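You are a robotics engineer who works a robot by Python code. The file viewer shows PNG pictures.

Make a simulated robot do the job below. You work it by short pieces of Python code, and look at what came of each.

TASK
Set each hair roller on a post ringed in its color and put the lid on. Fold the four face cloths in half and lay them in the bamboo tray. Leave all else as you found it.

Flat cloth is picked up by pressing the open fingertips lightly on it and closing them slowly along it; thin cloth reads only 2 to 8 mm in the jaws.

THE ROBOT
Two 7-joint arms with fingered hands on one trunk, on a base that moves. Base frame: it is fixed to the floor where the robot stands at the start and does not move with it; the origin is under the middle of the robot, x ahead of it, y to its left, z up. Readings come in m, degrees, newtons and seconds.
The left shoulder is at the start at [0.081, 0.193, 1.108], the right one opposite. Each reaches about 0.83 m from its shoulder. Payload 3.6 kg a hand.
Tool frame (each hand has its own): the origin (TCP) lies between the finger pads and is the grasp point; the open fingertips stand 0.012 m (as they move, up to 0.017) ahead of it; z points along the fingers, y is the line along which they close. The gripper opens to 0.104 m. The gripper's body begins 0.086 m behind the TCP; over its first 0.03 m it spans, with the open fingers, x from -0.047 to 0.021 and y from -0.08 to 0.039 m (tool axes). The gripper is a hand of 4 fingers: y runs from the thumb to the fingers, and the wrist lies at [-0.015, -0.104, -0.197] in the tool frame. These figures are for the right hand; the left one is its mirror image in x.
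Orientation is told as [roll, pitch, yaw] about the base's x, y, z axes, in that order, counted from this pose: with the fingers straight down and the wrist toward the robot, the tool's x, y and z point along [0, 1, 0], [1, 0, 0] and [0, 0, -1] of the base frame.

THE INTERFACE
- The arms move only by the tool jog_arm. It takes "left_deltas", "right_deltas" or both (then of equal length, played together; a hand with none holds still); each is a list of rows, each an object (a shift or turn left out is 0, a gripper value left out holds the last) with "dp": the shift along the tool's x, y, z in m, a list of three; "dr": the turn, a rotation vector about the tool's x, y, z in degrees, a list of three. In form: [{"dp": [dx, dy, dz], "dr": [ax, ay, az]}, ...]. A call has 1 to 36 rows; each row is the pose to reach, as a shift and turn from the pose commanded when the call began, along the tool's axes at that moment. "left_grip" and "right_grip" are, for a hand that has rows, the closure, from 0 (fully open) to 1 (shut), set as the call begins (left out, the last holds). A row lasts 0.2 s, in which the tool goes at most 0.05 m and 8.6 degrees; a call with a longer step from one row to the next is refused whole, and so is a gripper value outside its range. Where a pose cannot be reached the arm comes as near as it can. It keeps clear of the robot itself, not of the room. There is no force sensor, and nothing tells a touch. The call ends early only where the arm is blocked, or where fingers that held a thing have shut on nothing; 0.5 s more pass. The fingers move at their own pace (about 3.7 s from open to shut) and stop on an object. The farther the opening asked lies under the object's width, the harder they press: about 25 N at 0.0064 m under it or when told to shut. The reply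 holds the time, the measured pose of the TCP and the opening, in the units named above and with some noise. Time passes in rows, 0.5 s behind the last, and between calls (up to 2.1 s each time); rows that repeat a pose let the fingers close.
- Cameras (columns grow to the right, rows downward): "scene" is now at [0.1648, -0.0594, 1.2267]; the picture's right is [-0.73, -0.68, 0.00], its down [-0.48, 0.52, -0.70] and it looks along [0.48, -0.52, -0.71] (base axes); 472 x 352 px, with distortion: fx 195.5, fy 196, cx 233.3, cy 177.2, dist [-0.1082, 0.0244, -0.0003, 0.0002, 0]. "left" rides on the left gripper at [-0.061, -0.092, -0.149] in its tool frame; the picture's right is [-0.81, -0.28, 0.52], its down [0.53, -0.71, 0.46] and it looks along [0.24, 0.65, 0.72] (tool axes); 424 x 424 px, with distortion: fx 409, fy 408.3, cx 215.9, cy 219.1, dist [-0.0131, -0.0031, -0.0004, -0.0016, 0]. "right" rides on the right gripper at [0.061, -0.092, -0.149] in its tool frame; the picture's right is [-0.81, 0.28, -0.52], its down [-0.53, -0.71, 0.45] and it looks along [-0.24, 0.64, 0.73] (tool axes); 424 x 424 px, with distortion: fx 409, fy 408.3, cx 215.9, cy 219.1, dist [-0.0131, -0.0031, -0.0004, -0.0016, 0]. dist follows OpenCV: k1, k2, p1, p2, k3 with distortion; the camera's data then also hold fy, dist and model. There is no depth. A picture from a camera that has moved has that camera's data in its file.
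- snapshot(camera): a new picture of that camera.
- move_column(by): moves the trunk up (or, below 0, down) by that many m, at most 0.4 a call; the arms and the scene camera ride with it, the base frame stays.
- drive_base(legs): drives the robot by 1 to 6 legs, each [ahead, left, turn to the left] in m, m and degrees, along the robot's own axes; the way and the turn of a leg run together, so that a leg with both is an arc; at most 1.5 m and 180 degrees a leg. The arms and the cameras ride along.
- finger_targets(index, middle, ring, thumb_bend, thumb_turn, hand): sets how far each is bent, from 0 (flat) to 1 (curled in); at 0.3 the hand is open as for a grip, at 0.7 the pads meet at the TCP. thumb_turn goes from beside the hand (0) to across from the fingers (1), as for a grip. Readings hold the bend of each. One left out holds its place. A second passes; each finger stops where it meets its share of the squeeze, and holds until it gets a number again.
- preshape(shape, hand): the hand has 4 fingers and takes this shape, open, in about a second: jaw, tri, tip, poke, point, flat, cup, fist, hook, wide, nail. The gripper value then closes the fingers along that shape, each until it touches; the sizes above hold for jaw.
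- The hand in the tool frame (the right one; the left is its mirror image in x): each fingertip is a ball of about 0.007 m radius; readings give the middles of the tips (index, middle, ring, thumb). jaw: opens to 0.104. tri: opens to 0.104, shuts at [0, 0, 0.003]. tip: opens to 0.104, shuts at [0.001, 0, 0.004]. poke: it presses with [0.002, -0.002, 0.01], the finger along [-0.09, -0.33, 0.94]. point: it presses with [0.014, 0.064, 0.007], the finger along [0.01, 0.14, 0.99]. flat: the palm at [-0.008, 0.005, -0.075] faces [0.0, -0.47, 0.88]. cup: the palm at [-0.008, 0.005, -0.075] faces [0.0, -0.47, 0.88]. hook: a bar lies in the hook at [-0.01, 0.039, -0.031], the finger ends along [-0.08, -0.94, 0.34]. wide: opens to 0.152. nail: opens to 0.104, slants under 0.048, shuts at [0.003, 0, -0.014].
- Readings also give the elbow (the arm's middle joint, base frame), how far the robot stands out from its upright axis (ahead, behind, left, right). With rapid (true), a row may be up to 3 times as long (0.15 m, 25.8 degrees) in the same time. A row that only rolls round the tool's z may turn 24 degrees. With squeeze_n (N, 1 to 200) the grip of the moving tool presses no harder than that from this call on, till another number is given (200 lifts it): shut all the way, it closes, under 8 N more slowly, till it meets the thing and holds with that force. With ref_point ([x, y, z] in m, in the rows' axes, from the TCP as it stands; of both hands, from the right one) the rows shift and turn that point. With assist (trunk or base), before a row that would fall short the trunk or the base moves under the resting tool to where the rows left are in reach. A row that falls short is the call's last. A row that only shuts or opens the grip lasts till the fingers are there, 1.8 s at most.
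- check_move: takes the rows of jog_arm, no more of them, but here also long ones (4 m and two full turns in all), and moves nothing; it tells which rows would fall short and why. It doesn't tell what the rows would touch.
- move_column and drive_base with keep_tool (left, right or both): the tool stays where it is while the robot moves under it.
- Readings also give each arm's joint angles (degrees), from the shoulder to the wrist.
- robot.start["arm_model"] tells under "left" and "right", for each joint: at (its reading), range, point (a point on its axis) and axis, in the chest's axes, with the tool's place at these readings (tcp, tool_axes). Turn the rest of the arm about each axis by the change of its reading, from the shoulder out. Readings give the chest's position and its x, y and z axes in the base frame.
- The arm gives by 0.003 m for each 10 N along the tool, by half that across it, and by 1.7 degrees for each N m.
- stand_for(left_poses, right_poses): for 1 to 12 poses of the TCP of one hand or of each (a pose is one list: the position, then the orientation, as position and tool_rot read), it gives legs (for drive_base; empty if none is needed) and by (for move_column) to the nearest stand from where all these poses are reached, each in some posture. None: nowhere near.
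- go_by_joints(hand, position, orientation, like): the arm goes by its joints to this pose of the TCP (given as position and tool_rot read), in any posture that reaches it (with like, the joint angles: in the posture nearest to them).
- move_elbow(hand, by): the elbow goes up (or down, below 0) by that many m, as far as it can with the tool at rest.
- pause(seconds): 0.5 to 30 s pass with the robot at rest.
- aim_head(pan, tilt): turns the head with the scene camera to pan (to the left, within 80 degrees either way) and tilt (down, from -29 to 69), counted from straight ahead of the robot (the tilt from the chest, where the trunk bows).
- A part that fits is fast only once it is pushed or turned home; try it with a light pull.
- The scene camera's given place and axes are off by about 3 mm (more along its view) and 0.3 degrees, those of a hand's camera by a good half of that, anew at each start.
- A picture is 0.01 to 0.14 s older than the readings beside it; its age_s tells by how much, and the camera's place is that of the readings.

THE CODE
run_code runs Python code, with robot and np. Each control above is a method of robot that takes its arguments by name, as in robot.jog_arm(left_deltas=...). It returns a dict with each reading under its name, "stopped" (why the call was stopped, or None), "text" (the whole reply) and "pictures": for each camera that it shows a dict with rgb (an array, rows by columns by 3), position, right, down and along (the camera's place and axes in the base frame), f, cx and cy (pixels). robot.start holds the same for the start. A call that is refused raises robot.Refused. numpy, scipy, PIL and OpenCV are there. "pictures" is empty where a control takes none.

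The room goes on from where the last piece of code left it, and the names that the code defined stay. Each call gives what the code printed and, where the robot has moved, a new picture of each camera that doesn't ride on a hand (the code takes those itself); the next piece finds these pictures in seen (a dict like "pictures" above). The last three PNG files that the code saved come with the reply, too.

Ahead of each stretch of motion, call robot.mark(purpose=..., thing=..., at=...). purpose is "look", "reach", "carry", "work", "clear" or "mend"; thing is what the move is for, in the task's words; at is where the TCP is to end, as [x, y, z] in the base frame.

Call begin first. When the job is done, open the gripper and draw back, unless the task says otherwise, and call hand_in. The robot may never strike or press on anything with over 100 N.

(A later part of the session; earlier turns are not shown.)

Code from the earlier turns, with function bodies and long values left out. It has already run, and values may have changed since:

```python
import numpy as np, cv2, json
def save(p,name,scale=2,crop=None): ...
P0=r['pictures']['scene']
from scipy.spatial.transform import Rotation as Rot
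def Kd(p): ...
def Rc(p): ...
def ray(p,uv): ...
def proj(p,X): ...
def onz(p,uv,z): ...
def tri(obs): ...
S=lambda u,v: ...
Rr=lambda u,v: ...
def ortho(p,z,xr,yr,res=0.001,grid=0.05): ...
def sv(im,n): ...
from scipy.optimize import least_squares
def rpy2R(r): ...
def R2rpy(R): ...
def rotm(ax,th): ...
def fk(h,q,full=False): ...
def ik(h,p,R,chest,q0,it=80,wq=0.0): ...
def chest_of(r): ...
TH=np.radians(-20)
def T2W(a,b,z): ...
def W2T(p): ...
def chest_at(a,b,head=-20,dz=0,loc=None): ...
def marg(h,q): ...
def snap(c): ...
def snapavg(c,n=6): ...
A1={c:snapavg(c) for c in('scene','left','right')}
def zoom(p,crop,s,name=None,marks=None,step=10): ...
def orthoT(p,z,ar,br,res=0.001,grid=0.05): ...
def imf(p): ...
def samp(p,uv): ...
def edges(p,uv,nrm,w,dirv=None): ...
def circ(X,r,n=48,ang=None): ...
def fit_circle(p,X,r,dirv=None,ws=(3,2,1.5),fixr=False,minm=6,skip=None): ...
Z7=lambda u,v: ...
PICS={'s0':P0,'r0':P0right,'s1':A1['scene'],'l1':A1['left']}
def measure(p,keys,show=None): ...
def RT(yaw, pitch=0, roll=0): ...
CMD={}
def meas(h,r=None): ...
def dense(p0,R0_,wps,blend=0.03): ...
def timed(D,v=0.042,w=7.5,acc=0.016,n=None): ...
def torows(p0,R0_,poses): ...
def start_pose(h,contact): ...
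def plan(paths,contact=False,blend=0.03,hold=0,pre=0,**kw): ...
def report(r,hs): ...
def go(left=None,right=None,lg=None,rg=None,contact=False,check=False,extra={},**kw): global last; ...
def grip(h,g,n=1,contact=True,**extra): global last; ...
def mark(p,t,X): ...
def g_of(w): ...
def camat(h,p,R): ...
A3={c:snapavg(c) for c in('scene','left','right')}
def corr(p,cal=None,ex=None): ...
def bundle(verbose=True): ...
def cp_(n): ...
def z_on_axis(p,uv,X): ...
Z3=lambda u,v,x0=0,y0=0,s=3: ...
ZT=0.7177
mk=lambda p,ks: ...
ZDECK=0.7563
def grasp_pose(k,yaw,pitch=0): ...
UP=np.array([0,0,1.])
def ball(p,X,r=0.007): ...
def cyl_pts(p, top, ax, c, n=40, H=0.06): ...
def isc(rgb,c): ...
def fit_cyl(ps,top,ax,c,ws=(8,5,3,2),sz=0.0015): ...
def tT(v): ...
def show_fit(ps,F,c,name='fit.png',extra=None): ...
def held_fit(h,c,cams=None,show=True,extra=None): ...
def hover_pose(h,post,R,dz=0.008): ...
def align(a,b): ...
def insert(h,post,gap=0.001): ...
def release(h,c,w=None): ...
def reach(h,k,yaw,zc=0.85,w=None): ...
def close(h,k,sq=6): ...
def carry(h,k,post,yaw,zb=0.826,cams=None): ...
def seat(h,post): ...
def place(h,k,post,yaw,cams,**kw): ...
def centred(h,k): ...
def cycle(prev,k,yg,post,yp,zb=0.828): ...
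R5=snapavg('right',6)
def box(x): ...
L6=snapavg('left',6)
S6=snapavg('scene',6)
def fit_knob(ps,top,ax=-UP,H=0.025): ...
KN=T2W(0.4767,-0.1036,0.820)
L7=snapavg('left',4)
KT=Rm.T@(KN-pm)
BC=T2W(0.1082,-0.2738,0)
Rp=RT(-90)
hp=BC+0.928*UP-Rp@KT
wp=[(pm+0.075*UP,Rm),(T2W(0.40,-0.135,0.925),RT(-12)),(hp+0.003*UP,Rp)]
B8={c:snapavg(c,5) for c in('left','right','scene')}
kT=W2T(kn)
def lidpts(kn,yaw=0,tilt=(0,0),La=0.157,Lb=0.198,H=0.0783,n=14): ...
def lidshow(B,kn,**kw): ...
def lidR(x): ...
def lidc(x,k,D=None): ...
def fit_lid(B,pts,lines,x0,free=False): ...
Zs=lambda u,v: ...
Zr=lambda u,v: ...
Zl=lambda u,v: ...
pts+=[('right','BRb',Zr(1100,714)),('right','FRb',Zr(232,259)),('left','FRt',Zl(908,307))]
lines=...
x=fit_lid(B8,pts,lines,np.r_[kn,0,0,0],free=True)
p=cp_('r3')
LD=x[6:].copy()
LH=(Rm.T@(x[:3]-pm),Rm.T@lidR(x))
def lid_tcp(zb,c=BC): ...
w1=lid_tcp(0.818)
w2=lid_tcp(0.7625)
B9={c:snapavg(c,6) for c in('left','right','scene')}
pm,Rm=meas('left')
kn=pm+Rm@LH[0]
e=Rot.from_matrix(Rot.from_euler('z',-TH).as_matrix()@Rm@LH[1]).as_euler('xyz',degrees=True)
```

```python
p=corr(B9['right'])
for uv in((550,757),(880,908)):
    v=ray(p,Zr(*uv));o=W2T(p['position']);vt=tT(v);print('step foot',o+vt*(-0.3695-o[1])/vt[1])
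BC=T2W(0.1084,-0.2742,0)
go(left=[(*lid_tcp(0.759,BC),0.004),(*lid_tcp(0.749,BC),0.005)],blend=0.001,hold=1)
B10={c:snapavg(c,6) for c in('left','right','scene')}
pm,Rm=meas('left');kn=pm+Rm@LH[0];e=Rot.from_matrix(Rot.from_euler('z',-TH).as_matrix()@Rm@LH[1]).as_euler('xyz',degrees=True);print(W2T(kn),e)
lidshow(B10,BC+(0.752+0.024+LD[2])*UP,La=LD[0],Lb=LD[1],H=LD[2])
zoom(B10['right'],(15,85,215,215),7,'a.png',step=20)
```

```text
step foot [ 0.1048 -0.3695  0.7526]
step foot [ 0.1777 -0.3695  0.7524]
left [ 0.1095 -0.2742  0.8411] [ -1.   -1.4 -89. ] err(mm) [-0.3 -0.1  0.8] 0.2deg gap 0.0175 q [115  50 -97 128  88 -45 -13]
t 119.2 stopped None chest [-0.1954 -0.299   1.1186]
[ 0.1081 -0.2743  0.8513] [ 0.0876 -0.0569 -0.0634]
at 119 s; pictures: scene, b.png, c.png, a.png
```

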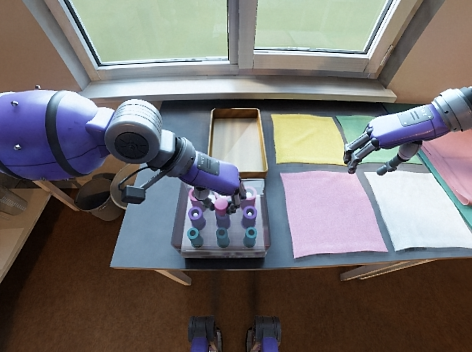

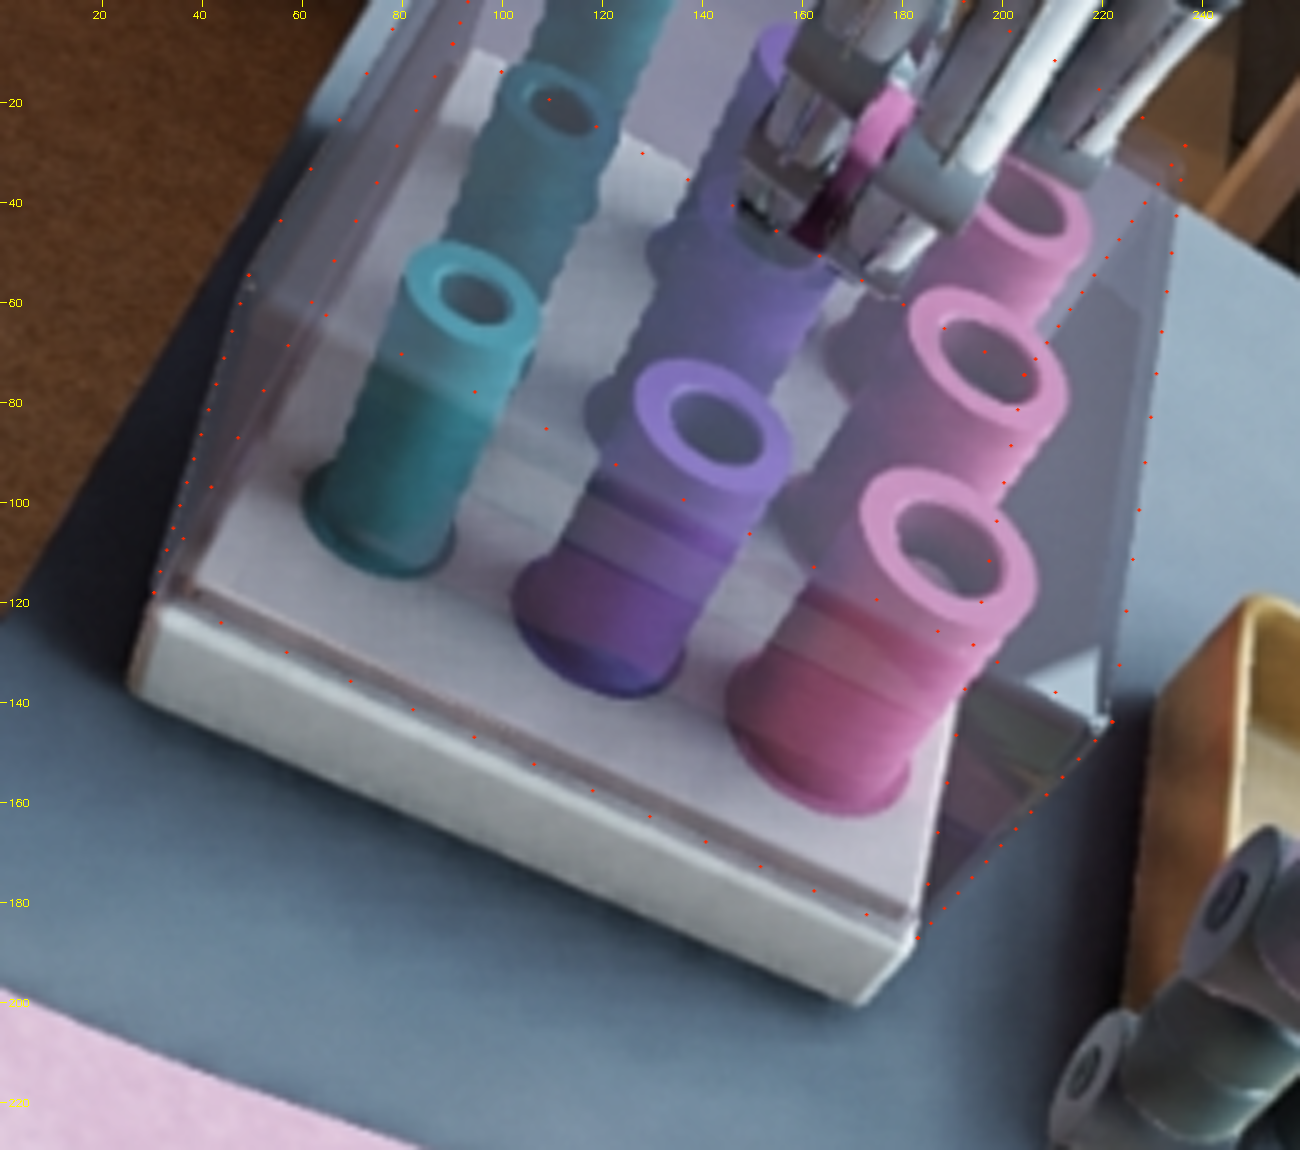

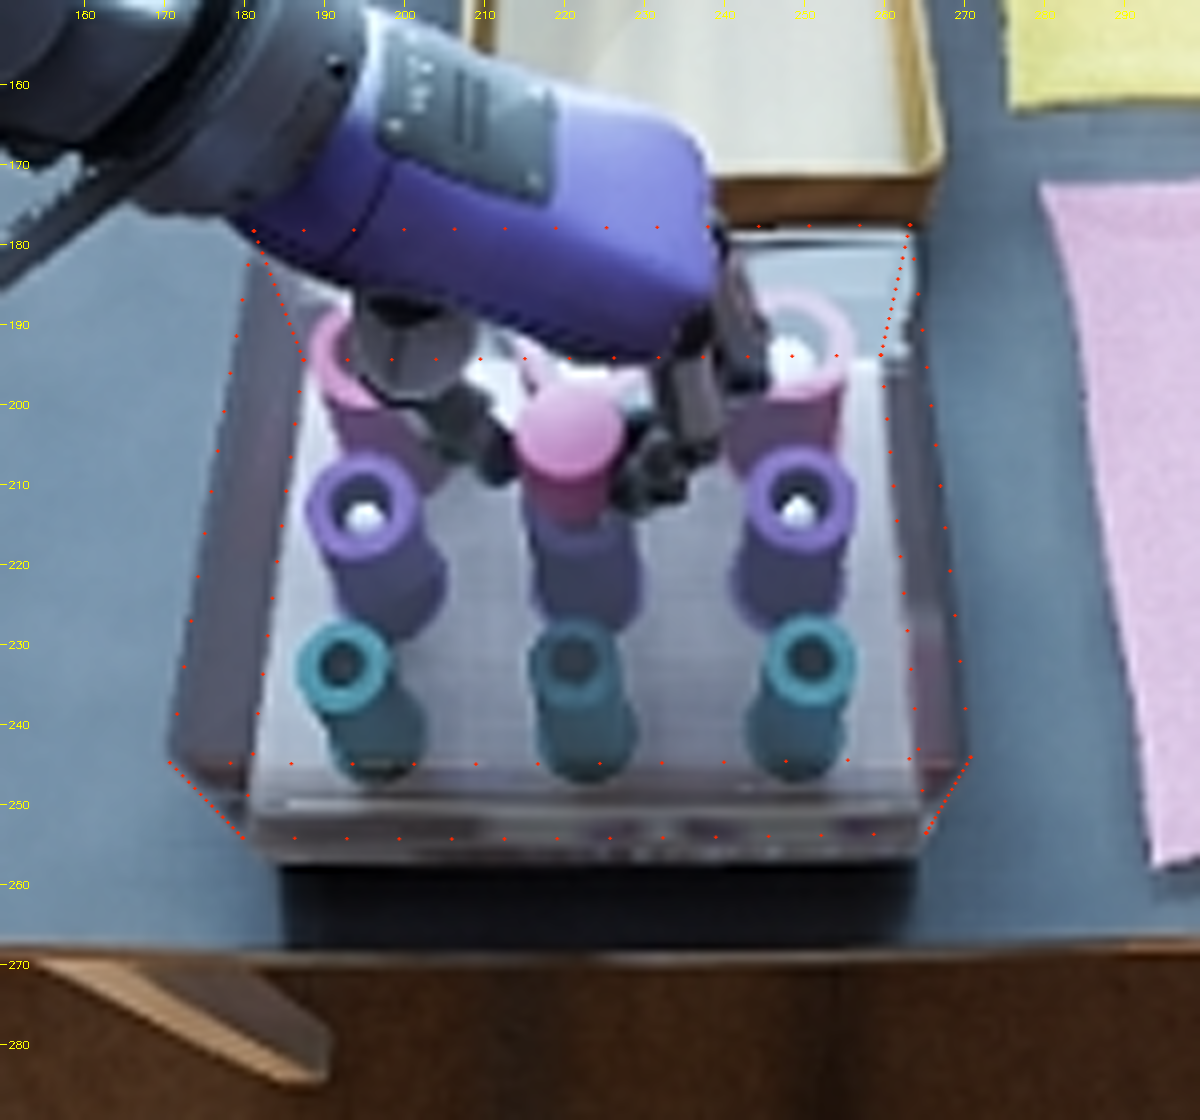

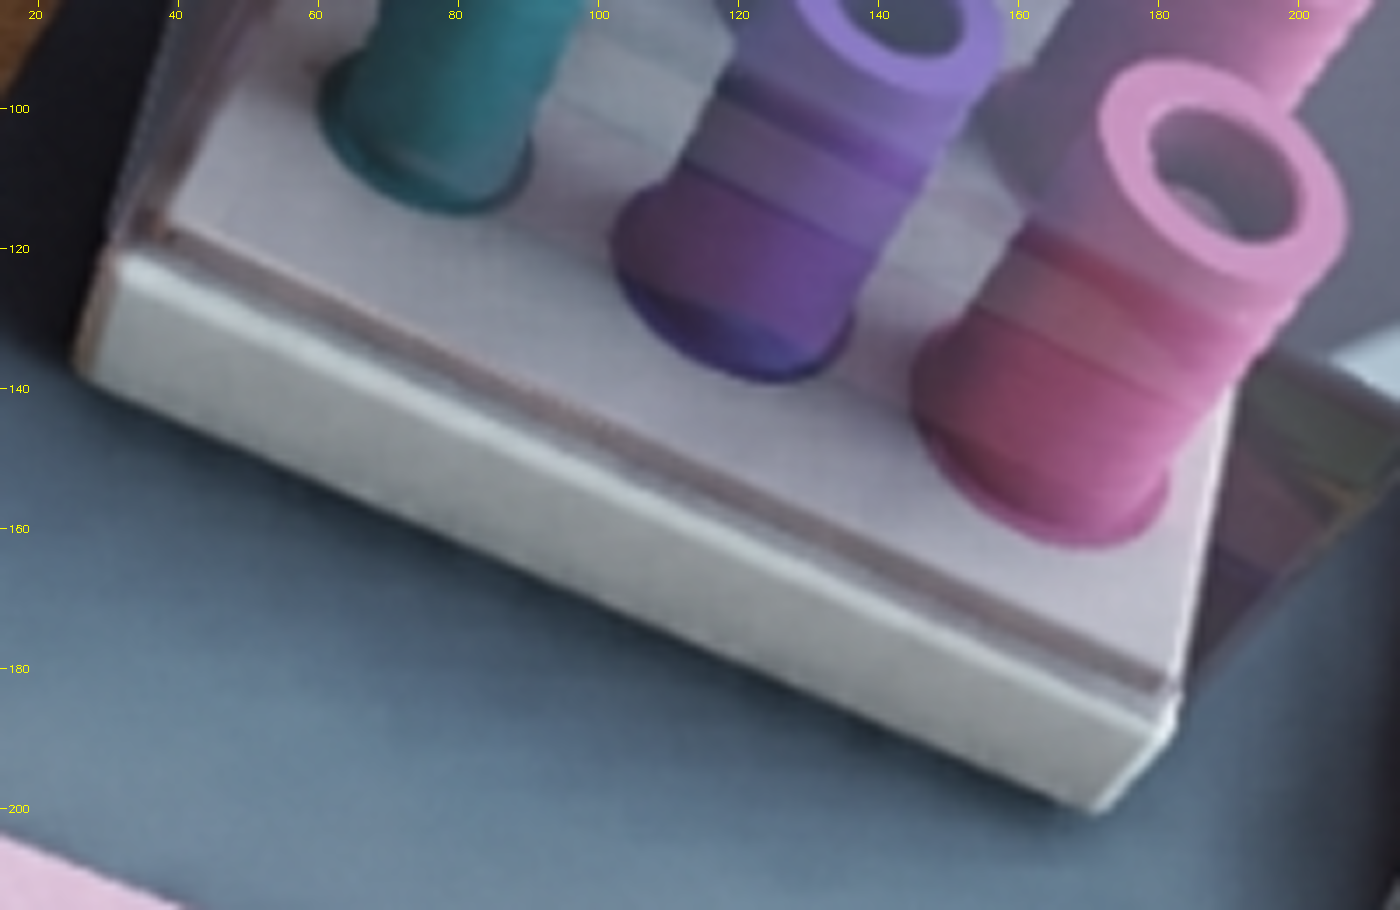

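```python
mark('work','lid',CMD['left'][0]-0.004*UP)
go(left=[(CMD['left'][0]-0.004*UP,CMD['left'][1],0.003)],contact=True)
B11={c:snapavg(c,6) for c in('left','right','scene')}
def diffim(a,b,crop,s):
    x0,y0,x1,y1=crop;A=a['rgbf'][y0:y1,x0:x1];B_=b['rgbf'][y0:y1,x0:x1]
    return cv2.resize(np.clip(128+4*(B_*A.mean()/B_.mean()-A),0,255).astype('u1'),None,fx=s,fy=s,interpolation=cv2.INTER_CUBIC)
sv(diffim(B10['right'],B11['right'],(0,0,260,230),4),'a.png')
sv(diffim(B10['scene'],B11['scene'],(150,150,300,290),6),'b.png')
```

```text
left [ 0.1095 -0.2744  0.8406] [ -0.9  -1.4 -89. ] err(mm) [-0.3 -0.3  4.3] 0.2deg gap 0.0175 q [115  50 -97 128  87 -45 -13]
t 119.8 stopped None chest [-0.1958 -0.2988  1.1187]
at 120 s; pictures: scene, a.png, b.png
```

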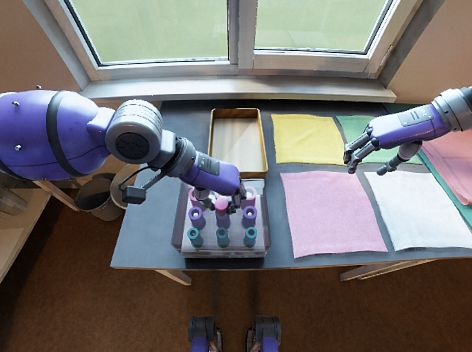

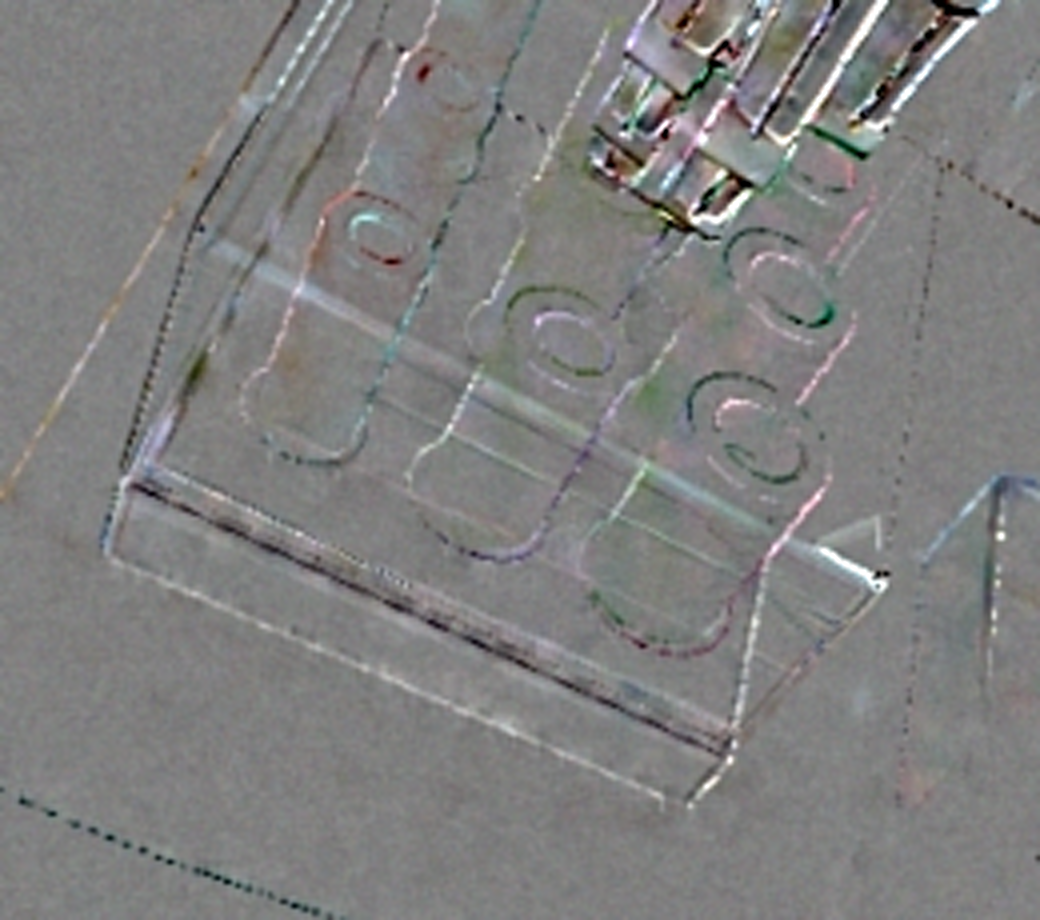

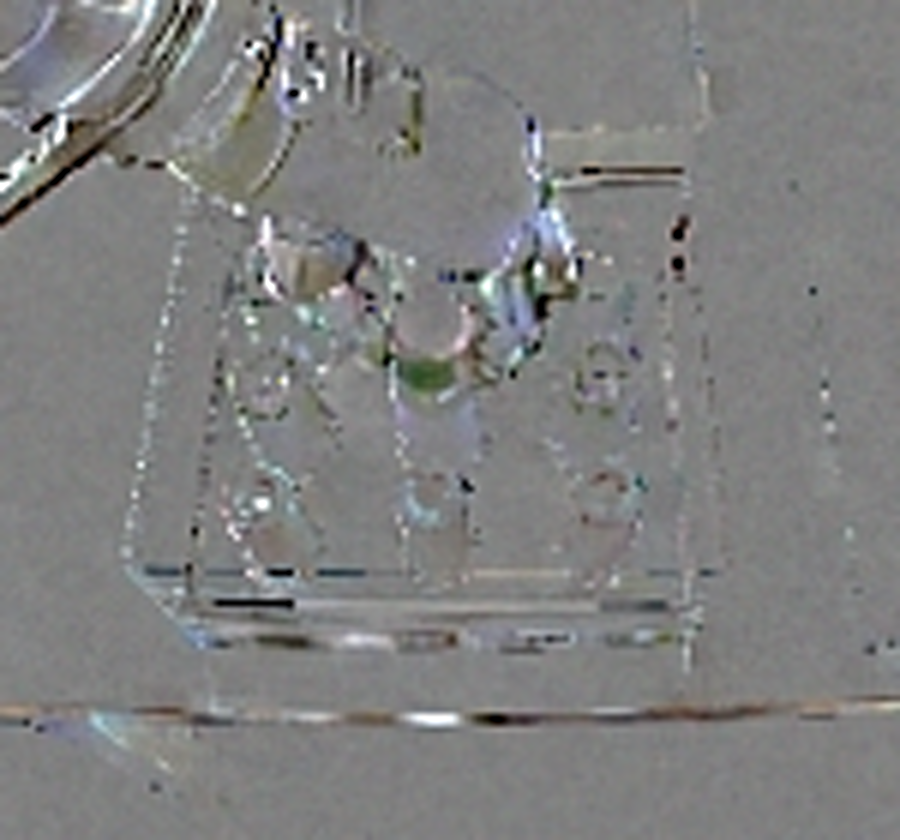

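```python
# tray rim corners in left pictures l1 and scene
zoom(PICS['l1'],(180,30,424,320),4,'a.png',step=20)
zoom(S6,(195,85,345,190),8,'b.png',step=10)
sv(orthoT(corr(A3['scene']) ,ZT+0.003,(-0.02,0.66),(-1.05,-0.18),0.0007,0.05),'c.png')
```

```text
at 120 s; pictures: a.png, b.png, c.png
```

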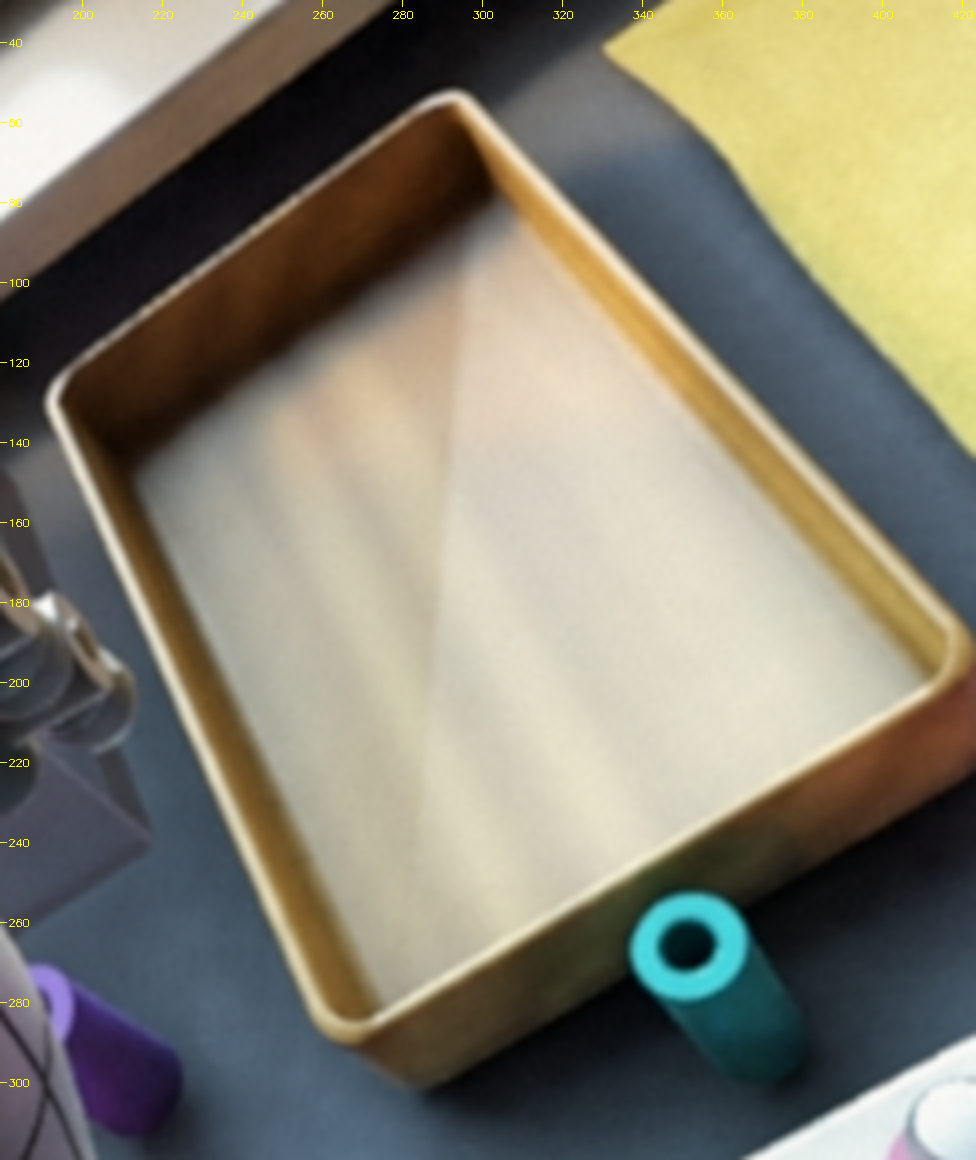

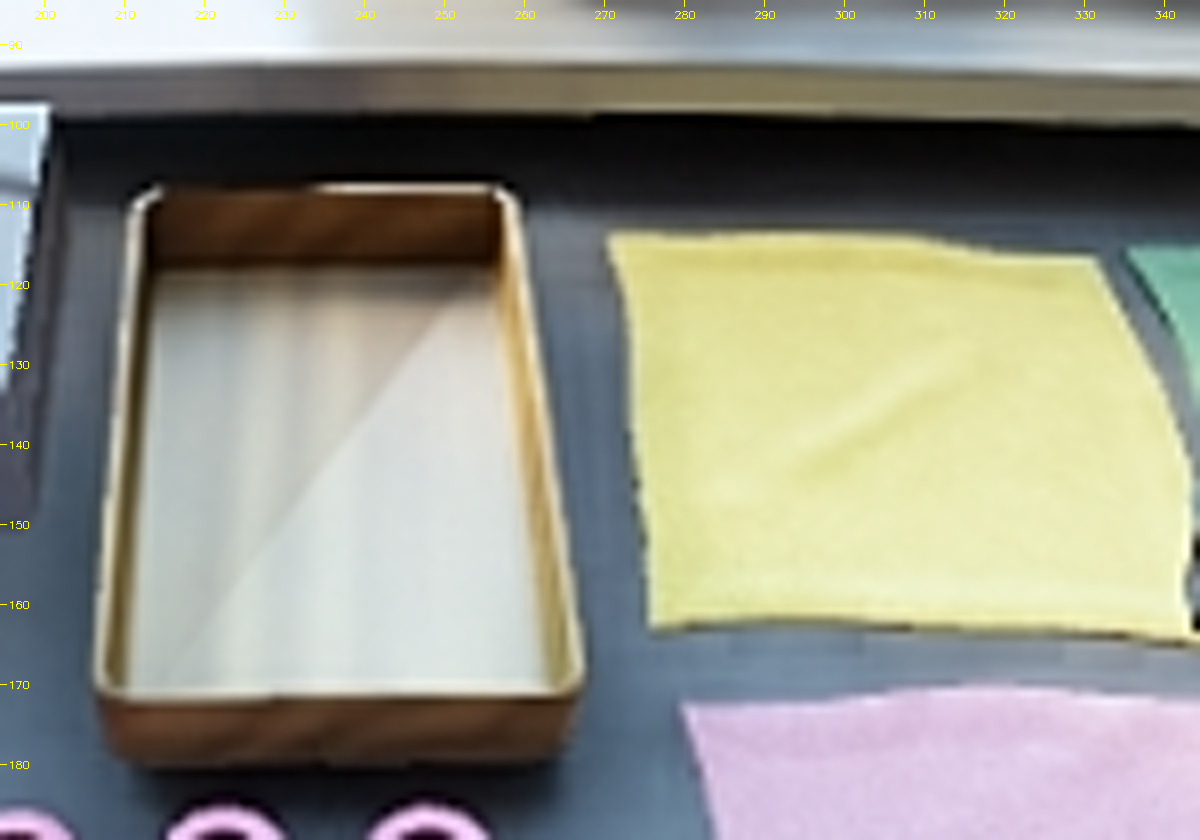

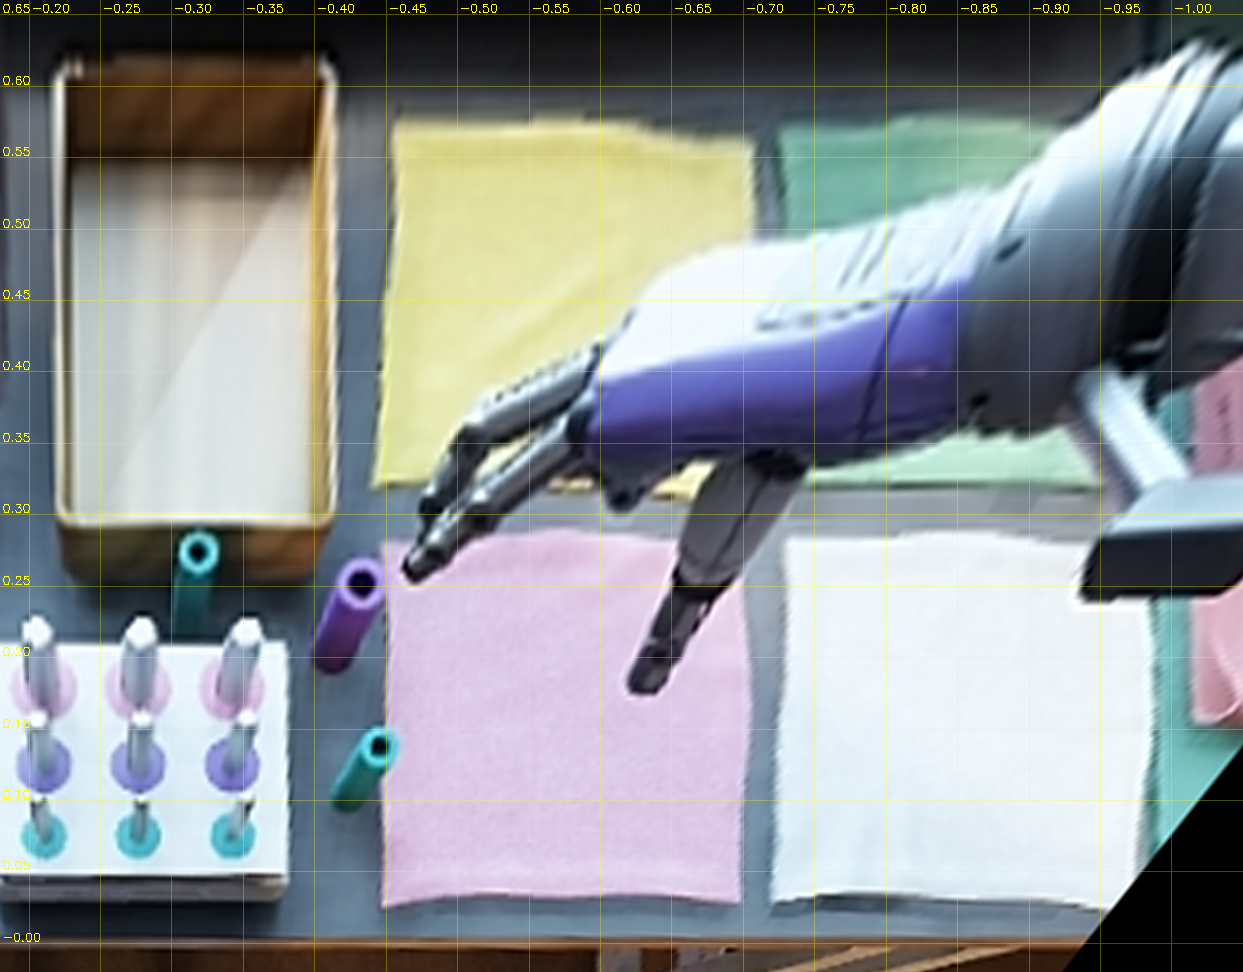

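```python
def line_fit(obs,axis):
    # a line along table axis ('a' or 'b'): find its other coordinate and z from rays
    A=[];y=[]
    for p,uv in obs:
        o=W2T(p['position']);v=tT(ray(p,uv));i=1 if axis=='a' else 0
        n=np.array([v[2],-v[i]]);n/=np.linalg.norm(n);A.append(n);y.append(n@[o[i],o[2]])
    s=np.linalg.lstsq(np.array(A),np.array(y),rcond=None)[0];return s,(np.array(A)@s-y)*1000
l1=cp_('l1');s6=corr(S6);r5=corr(R5);Zl1=lambda u,v:Z3(u,v,180,30,4);Zs6=lambda u,v:Z3(u,v,195,85,8)
print('front rim',line_fit([(l1,Zl1(640,858)),(l1,Zl1(860,733)),(s6,Zs6(400,692))],'b'))
print('back rim',line_fit([(l1,Zl1(250,228)),(s6,Zs6(400,188))],'b'))
for z in(0.758,0.763):
    print(z,'rim L',W2T(onz(l1,Zl1(170,660),z)),W2T(onz(l1,Zl1(290,940),z)),W2T(onz(l1,Zl1(75,445),z)),'R',W2T(onz(l1,Zl1(560,200),z)),W2T(onz(l1,Zl1(900,565),z)),'F',W2T(onz(l1,Zl1(640,858),z)),'B',W2T(onz(l1,Zl1(250,228),z)))
for z in(0.722,): print('floor',[W2T(onz(l1,Zl1(*uv),z)) for uv in((135,472),(503,193),(925,682),(382,1012))], 'foot',W2T(onz(l1,Zl1(700,935),ZT)))
l6=corr(L6);l7=corr(L7)
print('sill top front',line_fit([(l6,Zl(1100,310)),(l7,Zl(900,130)),(s6,Zs6(400,65))],'b'),'bottom',line_fit([(l6,Zl(1100,305+90)),(l7,Zl(1000,215)),(s6,Zs6(400,115))],'b'))
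sv(orthoT(corr(A1['scene']) ,ZT+0.003,(-0.02,0.66),(-1.05,-0.18),0.0007,0.05),'c.png')
sv(orthoT(corr(A1['right']) ,ZT+0.003,(-0.02,0.66),(-1.05,-0.40),0.0007,0.05),'b.png')
sv(orthoT(l1 ,0.763,(0.2,0.66),(-0.5,-0.18),0.0005,0.02),'a.png')
```

```text
front rim (array([0.2585, 0.7598]), array([ 0.6754, -0.6576, -0.0179]))
back rim (array([0.2364, 0.9883]), array([-0., -0.]))
0.758 rim L [ 0.4043 -0.224   0.758 ] [ 0.2932 -0.2231  0.758 ] [ 0.519  -0.2239  0.758 ] R [ 0.4749 -0.4003  0.758 ] [ 0.2924 -0.4009  0.758 ] F [ 0.2603 -0.3115  0.758 ] B [ 0.5609 -0.3161  0.758 ]
0.763 rim L [ 0.3994 -0.2253  0.763 ] [ 0.2898 -0.2245  0.763 ] [ 0.5125 -0.2252  0.763 ] R [ 0.469  -0.3992  0.763 ] [ 0.2891 -0.3997  0.763 ] F [ 0.2575 -0.3116  0.763 ] B [ 0.5538 -0.3162  0.763 ]
floor [array([ 0.531 , -0.2313,  0.722 ]), array([ 0.5379, -0.3958,  0.722 ]), array([ 0.2821, -0.3943,  0.722 ]), array([ 0.2808, -0.2293,  0.722 ])] foot [ 0.2551 -0.3128  0.7177]
sill top front (array([0.571 , 0.8208]), array([-1.502 ,  5.9948, -4.5321])) bottom (array([0.5833, 0.7842]), array([-1.833 ,  4.0129, -2.2219]))
at 120 s; pictures: c.png, b.png, a.png
```

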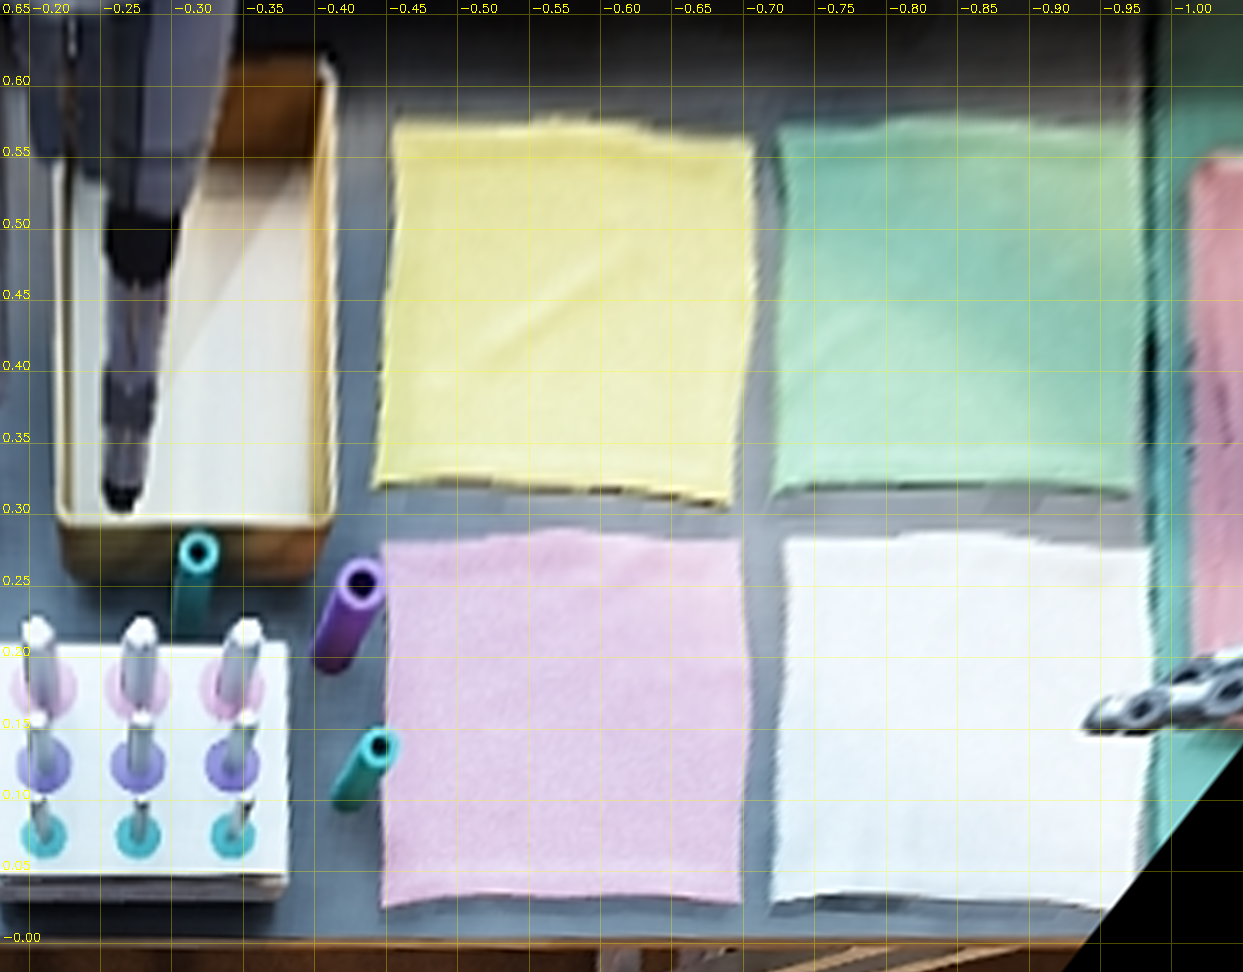

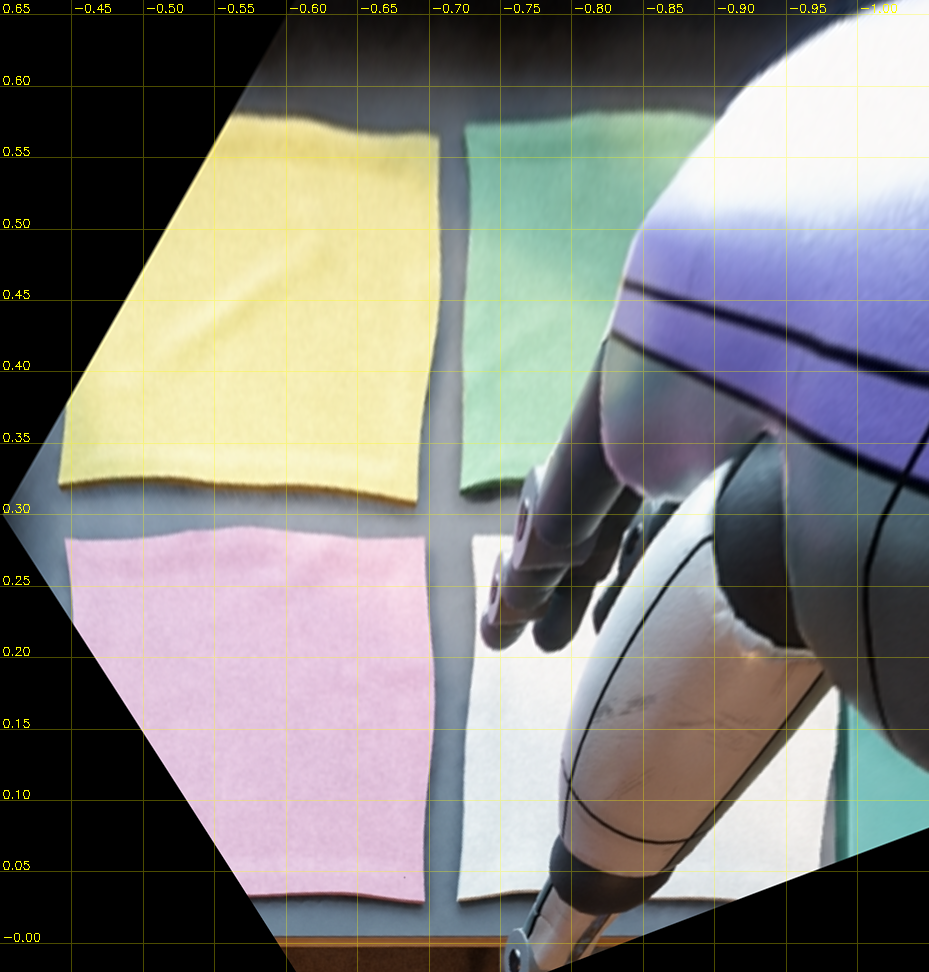

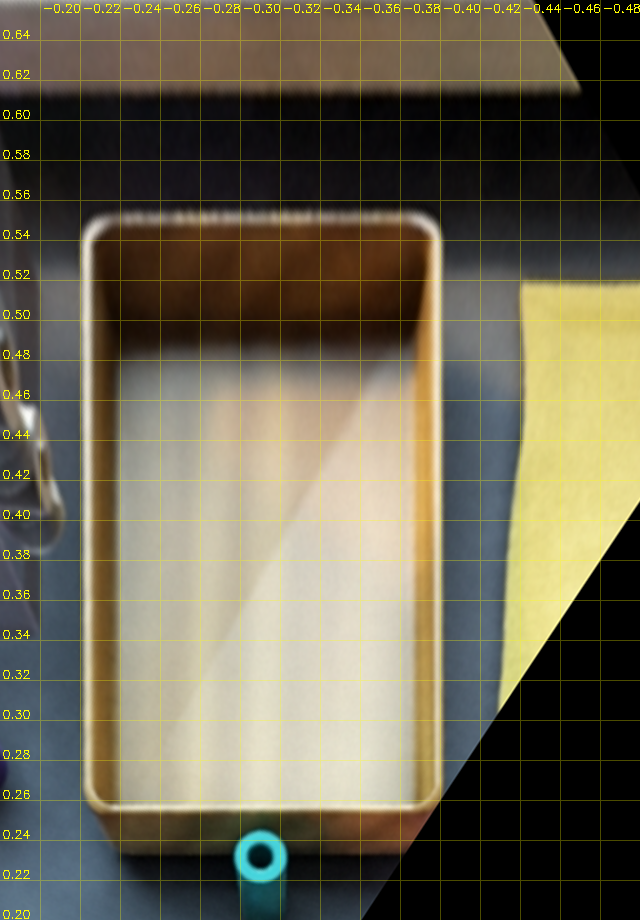

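```python
G=0.075
CL={'yellow':(0.446,-0.576),'pink':(0.158,-0.574),'green':(0.448,-0.848),'white':(0.157,-0.853)}
def pair(a,b,z): return {'left':(T2W(a+G,b,z),RT(-90)),'right':(T2W(a-G,b,z),RT(90))}
Q0={'left':np.array([105,35,-80,60,110,-60,-60.]),'right':np.array([100,50,-75,90,105,-60,-50.])}
def score(stand,cs,verbose=False):
    ch=chest_at(stand[0],stand[1],-20+stand[2]);sc=[]
    for h in('left','right'):
        q=Q0[h]
        for c in cs:
            q,e,pts=ik(h,*pair(*c)[h],ch,q,wq=0.1,it=40);m=min(marg(h,q),q[3]-25)-e*1000*(e>0.001);sc.append(m)
            if verbose:print(h,c,q.round(0),'%.3f'%e,'elbow',W2T(pts[3]).round(2))
    return min(sc)
place_c=[(0.404,-0.42,0.84),(0.404,-0.275,0.75),(0.404,-0.275,0.83)]
S1c=[(0.446,-0.576,0.729),(0.158,-0.574,0.729),(0.19,-0.574,0.84)]+place_c
res=[]
for a0 in(-0.19,-0.16,-0.13):
    for b0 in(-0.35,-0.42,-0.49):
        for hd in(0,-15,-30,-45): res.append((round(score((a0,b0,hd),S1c),1),a0,b0,hd))
print(sorted(res)[::-1][:12])
S2c=[(0.448,-0.848,0.729),(0.41,-0.848,0.85),(0.157,-0.853,0.729),(0.19,-0.853,0.85)]
res=[]
for a0 in(-0.19,-0.16,-0.13):
    for b0 in(-0.49,-0.56,-0.63,-0.7):
        for hd in(-15,-30,-45,-60): res.append((round(score((a0,b0,hd),S2c),1),a0,b0,hd))
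print(sorted(res)[::-1][:16])
```

```text
[(np.float64(3.4), -0.13, -0.35, -30), (np.float64(-28.4), -0.13, -0.49, -15), (np.float64(-31.7), -0.16, -0.42, -15), (np.float64(-47.4), -0.16, -0.35, -30), (np.float64(-55.8), -0.16, -0.35, -15), (np.float64(-57.6), -0.19, -0.42, -15), (np.float64(-80.9), -0.19, -0.49, 0), (np.float64(-86.1), -0.19, -0.35, -15), (np.float64(-90.5), -0.19, -0.35, -30), (np.float64(-91.9), -0.16, -0.49, -15), (np.float64(-106.2), -0.13, -0.42, -30), (np.float64(-136.0), -0.16, -0.42, -30)]
[(np.float64(13.6), -0.13, -0.63, -30), (np.float64(11.8), -0.13, -0.7, -30), (np.float64(-12.3), -0.16, -0.7, -30), (np.float64(-16.2), -0.13, -0.56, -30), (np.float64(-16.3), -0.16, -0.63, -30), (np.float64(-30.7), -0.16, -0.7, -15), (np.float64(-34.5), -0.19, -0.63, -30), (np.float64(-40.6), -0.16, -0.56, -30), (np.float64(-56.3), -0.16, -0.63, -15), (np.float64(-56.6), -0.19, -0.7, -15), (np.float64(-56.9), -0.13, -0.49, -30), (np.float64(-73.7), -0.16, -0.56, -15), (np.float64(-80.9), -0.16, -0.49, -30), (np.float64(-82.2), -0.19, -0.56, -45), (np.float64(-83.2), -0.16, -0.56, -45), (np.float64(-84.1), -0.19, -0.63, -15)]
at 120 s; pictures: none, as the robot has not moved
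```

```python
for s_ in((-0.13,-0.35,-30),(-0.13,-0.44,-15),(-0.10,-0.42,-15)):
    print(s_);score(s_,S1c,True)
print();score((-0.13,-0.65,-30),S2c,True)
```

```text
(-0.13, -0.35, -30)
left (0.446, -0.576, 0.729) [ 98.  21. -71.  38. 100. -54. -58.] 0.000 elbow [ 0.32 -0.29  0.99]
left (0.158, -0.574, 0.729) [ 86.  37. -84. 115.  45. -52.  21.] 0.000 elbow [ 0.31 -0.19  0.96]
left (0.19, -0.574, 0.84) [ 98.  40. -76. 119.  62. -61.  18.] 0.000 elbow [ 0.33 -0.19  1.01]
left (0.404, -0.42, 0.84) [ 97.  59. -67.  88. 100. -61. -39.] 0.000 elbow [ 0.31 -0.09  1.04]
left (0.404, -0.275, 0.75) [ 76.  72. -59.  83. 114. -55. -67.] 0.000 elbow [ 0.26 -0.02  1.03]
left (0.404, -0.275, 0.83) [ 80.  76. -53.  89. 112. -63. -59.] 0.000 elbow [ 0.26 -0.01  1.06]
right (0.446, -0.576, 0.729) [ 98.   2. -75.  39. 102. -78. -91.] 0.000 elbow [ 0.1  -0.68  0.99]
right (0.158, -0.574, 0.729) [ 79.  54. -78. 124.  88. -63. -60.] 0.000 elbow [-0.14 -0.84  0.97]
right (0.19, -0.574, 0.84) [ 92.  51. -71. 127. 101. -73. -51.] 0.000 elbow [-0.1  -0.85  1.01]
right (0.404, -0.42, 0.84) [102.   2. -76.  77.  96. -74. -51.] 0.000 elbow [ 0.11 -0.69  1.01]
right (0.404, -0.275, 0.75) [ 93. -20. -83.  57.  86. -63. -52.] 0.000 elbow [ 0.13 -0.57  0.97]
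right (0.404, -0.275, 0.83) [102. -18. -81.  65.  90. -67. -43.] 0.000 elbow [ 0.14 -0.58  1.01]
(-0.13, -0.44, -15)
left (0.446, -0.576, 0.729) [101.   4. -69.  20. 102. -61. -74.] 0.000 elbow [ 0.28 -0.36  1.01]
left (0.158, -0.574, 0.729) [ 86.  35. -85. 117.  52. -52.   7.] 0.000 elbow [ 0.25 -0.18  0.95]
left (0.19, -0.574, 0.84) [ 98.  36. -76. 120.  69. -62.   6.] 0.000 elbow [ 0.28 -0.18  1.  ]
left (0.404, -0.42, 0.84) [100.  45. -66.  78. 101. -69. -51.] 0.000 elbow [ 0.27 -0.14  1.03]
left (0.404, -0.275, 0.75) [ 84.  55. -58.  67. 107. -70. -76.] 0.000 elbow [ 0.22 -0.09  1.  ]
left (0.404, -0.275, 0.83) [ 90.  59. -55.  74. 107. -77. -68.] 0.000 elbow [ 0.22 -0.07  1.02]
right (0.446, -0.576, 0.729) [ 93.  23. -76.  71.  98. -66. -68.] 0.000 elbow [ 0.13 -0.81  0.97]
right (0.158, -0.574, 0.729) [ 74.  59. -83. 138.  68. -52. -34.] 0.000 elbow [-0.05 -0.92  0.97]
right (0.19, -0.574, 0.84) [ 88.  58. -71. 143.  86. -64. -26.] 0.003 elbow [-0.01 -0.93  1.01]
right (0.404, -0.42, 0.84) [100.  11. -74.  89.  87. -69. -34.] 0.000 elbow [ 0.17 -0.75  1.  ]
right (0.404, -0.275, 0.75) [ 93. -14. -82.  62.  79. -58. -37.] 0.000 elbow [ 0.18 -0.61  0.97]
right (0.404, -0.275, 0.83) [101. -13. -79.  70.  83. -63. -29.] 0.000 elbow [ 0.19 -0.63  1.01]
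(-0.1, -0.42, -15)
left (0.446, -0.576, 0.729) [ 99.  12. -75.  42.  98. -56. -58.] 0.000 elbow [ 0.32 -0.3   0.99]
left (0.158, -0.574, 0.729) [ 86.  31. -88. 119.  46. -54.  15.] 0.000 elbow [ 0.28 -0.18  0.94]
left (0.19, -0.574, 0.84) [ 98.  32. -79. 123.  64. -63.  14.] 0.000 elbow [ 0.31 -0.18  1.  ]
left (0.404, -0.42, 0.84) [ 99.  47. -69.  87.  99. -65. -43.] 0.000 elbow [ 0.29 -0.11  1.03]
left (0.404, -0.275, 0.75) [ 83.  59. -61.  79. 107. -64. -70.] 0.000 elbow [ 0.24 -0.05  1.  ]
left (0.404, -0.275, 0.83) [ 88.  63. -57.  85. 107. -72. -62.] 0.000 elbow [ 0.24 -0.04  1.03]
right (0.446, -0.576, 0.729) [ 92.  30. -76.  81.  98. -65. -65.] 0.000 elbow [ 0.14 -0.82  0.97]
right (0.158, -0.574, 0.729) [ 70.  67. -83. 141.  67. -49. -38.] 0.000 elbow [-0.05 -0.92  0.99]
right (0.19, -0.574, 0.84) [ 85.  67. -70. 143.  88. -62. -30.] 0.043 elbow [-0.02 -0.93  1.03]
right (0.404, -0.42, 0.84) [ 98.  17. -73.  99.  86. -69. -30.] 0.000 elbow [ 0.18 -0.76  0.99]
right (0.404, -0.275, 0.75) [ 91.  -7. -82.  76.  74. -59. -30.] 0.000 elbow [ 0.2  -0.63  0.95]
right (0.404, -0.275, 0.83) [ 99.  -7. -79.  82.  79. -65. -22.] 0.000 elbow [ 0.22 -0.64  0.99]

left (0.448, -0.848, 0.729) [ 97.  26. -72.  45. 100. -54. -56.] 0.000 elbow [ 0.33 -0.56  0.99]
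left (0.41, -0.848, 0.85) [104.  38. -70.  73.  93. -62. -32.] 0.000 elbow [ 0.34 -0.5   1.04]
left (0.157, -0.853, 0.729) [ 83.  41. -81. 118.  44. -53.  20.] 0.000 elbow [ 0.3  -0.47  0.95]
left (0.19, -0.853, 0.85) [ 97.  44. -73. 123.  64. -63.  17.] 0.000 elbow [ 0.33 -0.47  1.01]
right (0.448, -0.848, 0.729) [ 98.   0. -76.  41. 101. -76. -87.] 0.000 elbow [ 0.11 -0.98  0.99]
right (0.41, -0.848, 0.85) [105.  14. -72.  72. 103. -81. -66.] 0.000 elbow [ 0.08 -1.05  1.02]
right (0.157, -0.853, 0.729) [ 79.  51. -79. 125.  85. -62. -56.] 0.000 elbow [-0.13 -1.13  0.96]
right (0.19, -0.853, 0.85) [ 94.  48. -71. 129.  99. -73. -45.] 0.000 elbow [-0.09 -1.15  1.01]
at 120 s; pictures: none, as the robot has not moved
```

```python
def localcam(p,xyh):
    Rz=Rot.from_euler('z',-xyh[2],degrees=True).as_matrix();q=dict(p);q['position']=Rz@(p['position']-np.r_[xyh[:2],0])
    for k in('right','down','along'):q[k]=Rz@p[k]
    return q
pa=localcam(corr(P0),[0.0016,0.0014,0.1]);pb=localcam(corr(A1['scene']),[0.0724,-0.3014,-20.7])
sv(np.hstack([zoom(P0,(225,312,285,352),10,step=10),zoom(A1['scene'],(175,305,235,345),10,step=10)]),'a.png')
res=[]
for a0 in(-0.13,-0.11):
    for b0 in(-0.31,-0.34,-0.37,-0.40):
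        for hd in(-20,-25,-30): res.append((float(round(score((a0,b0,hd),S1c),1)),a0,b0,hd))
print(sorted(res)[::-1][:12])
```

```text
[(11.2, -0.11, -0.31, -30), (9.3, -0.11, -0.34, -25), (8.4, -0.11, -0.34, -30), (7.4, -0.11, -0.37, -25), (5.3, -0.13, -0.37, -25), (5.1, -0.11, -0.4, -25), (5.1, -0.13, -0.34, -30), (4.0, -0.11, -0.37, -20), (3.5, -0.11, -0.37, -30), (2.0, -0.13, -0.4, -25), (1.9, -0.11, -0.4, -20), (-0.6, -0.13, -0.4, -20)]
at 120 s; pictures: a.png
```

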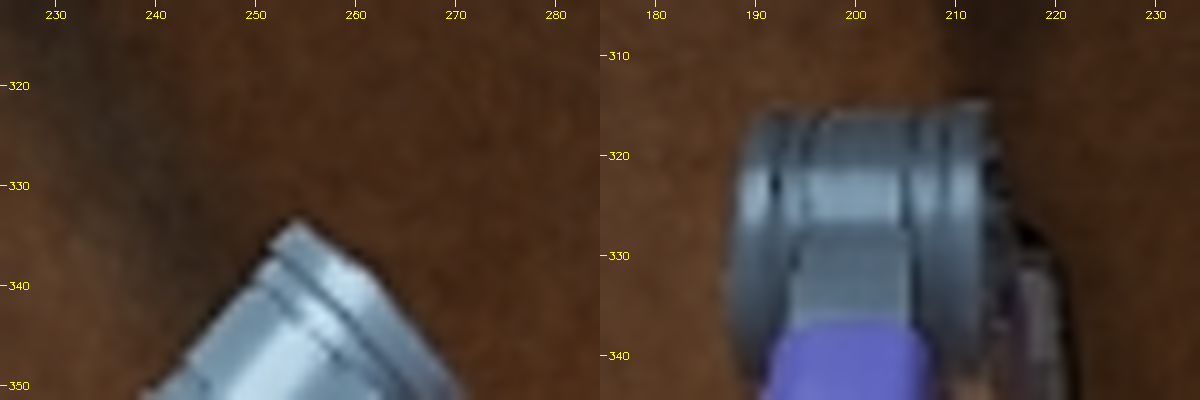

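```python
for uv in((213,315),(278.5,316)): print(tri([(pa,np.array([254,333.5])),(pb,np.array(uv))]))
print(pa['position'],pb['position'])
score((-0.11,-0.345,-27),S1c,True)
```

```text
(array([ 0.1832, -0.0237,  1.5392]), [array([7.7, 6.6]), array([-0.3, -9.5])])
(array([ 0.1542, -0.1492,  0.4265]), [array([-0.1, -0.2]), array([-0. ,  0.2])])
[ 0.1662 -0.0598  1.2257] [0.1847 0.0058 1.2123]
left (0.446, -0.576, 0.729) [ 98.  18. -74.  42.  98. -53. -53.] 0.000 elbow [ 0.33 -0.28  0.99]
left (0.158, -0.574, 0.729) [ 87.  32. -86. 115.  43. -54.  24.] 0.000 elbow [ 0.32 -0.19  0.95]
left (0.19, -0.574, 0.84) [ 99.  34. -78. 119.  60. -63.  21.] 0.000 elbow [ 0.35 -0.19  1.01]
left (0.404, -0.42, 0.84) [ 98.  55. -69.  91.  97. -60. -35.] 0.000 elbow [ 0.33 -0.08  1.04]
left (0.404, -0.275, 0.75) [ 78.  70. -62.  87. 110. -54. -62.] 0.000 elbow [ 0.27 -0.    1.03]
left (0.404, -0.275, 0.83) [ 83.  74. -56.  94. 109. -62. -54.] 0.000 elbow [0.27 0.01 1.05]
right (0.446, -0.576, 0.729) [ 96.  14. -75.  56. 102. -76. -84.] 0.000 elbow [ 0.1  -0.72  0.98]
right (0.158, -0.574, 0.729) [ 77.  62. -78. 128.  88. -59. -61.] 0.000 elbow [-0.13 -0.84  0.99]
right (0.19, -0.574, 0.84) [ 90.  60. -69. 133. 101. -70. -51.] 0.000 elbow [-0.1  -0.85  1.02]
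right (0.404, -0.42, 0.84) [101.  10. -75.  87.  94. -73. -46.] 0.000 elbow [ 0.12 -0.71  1.  ]
right (0.404, -0.275, 0.75) [ 92. -11. -84.  70.  83. -62. -44.] 0.000 elbow [ 0.15 -0.59  0.96]
right (0.404, -0.275, 0.83) [100. -11. -80.  77.  87. -67. -36.] 0.000 elbow [ 0.16 -0.6   1.  ]
at 120 s; pictures: none, as the robot has not moved
```

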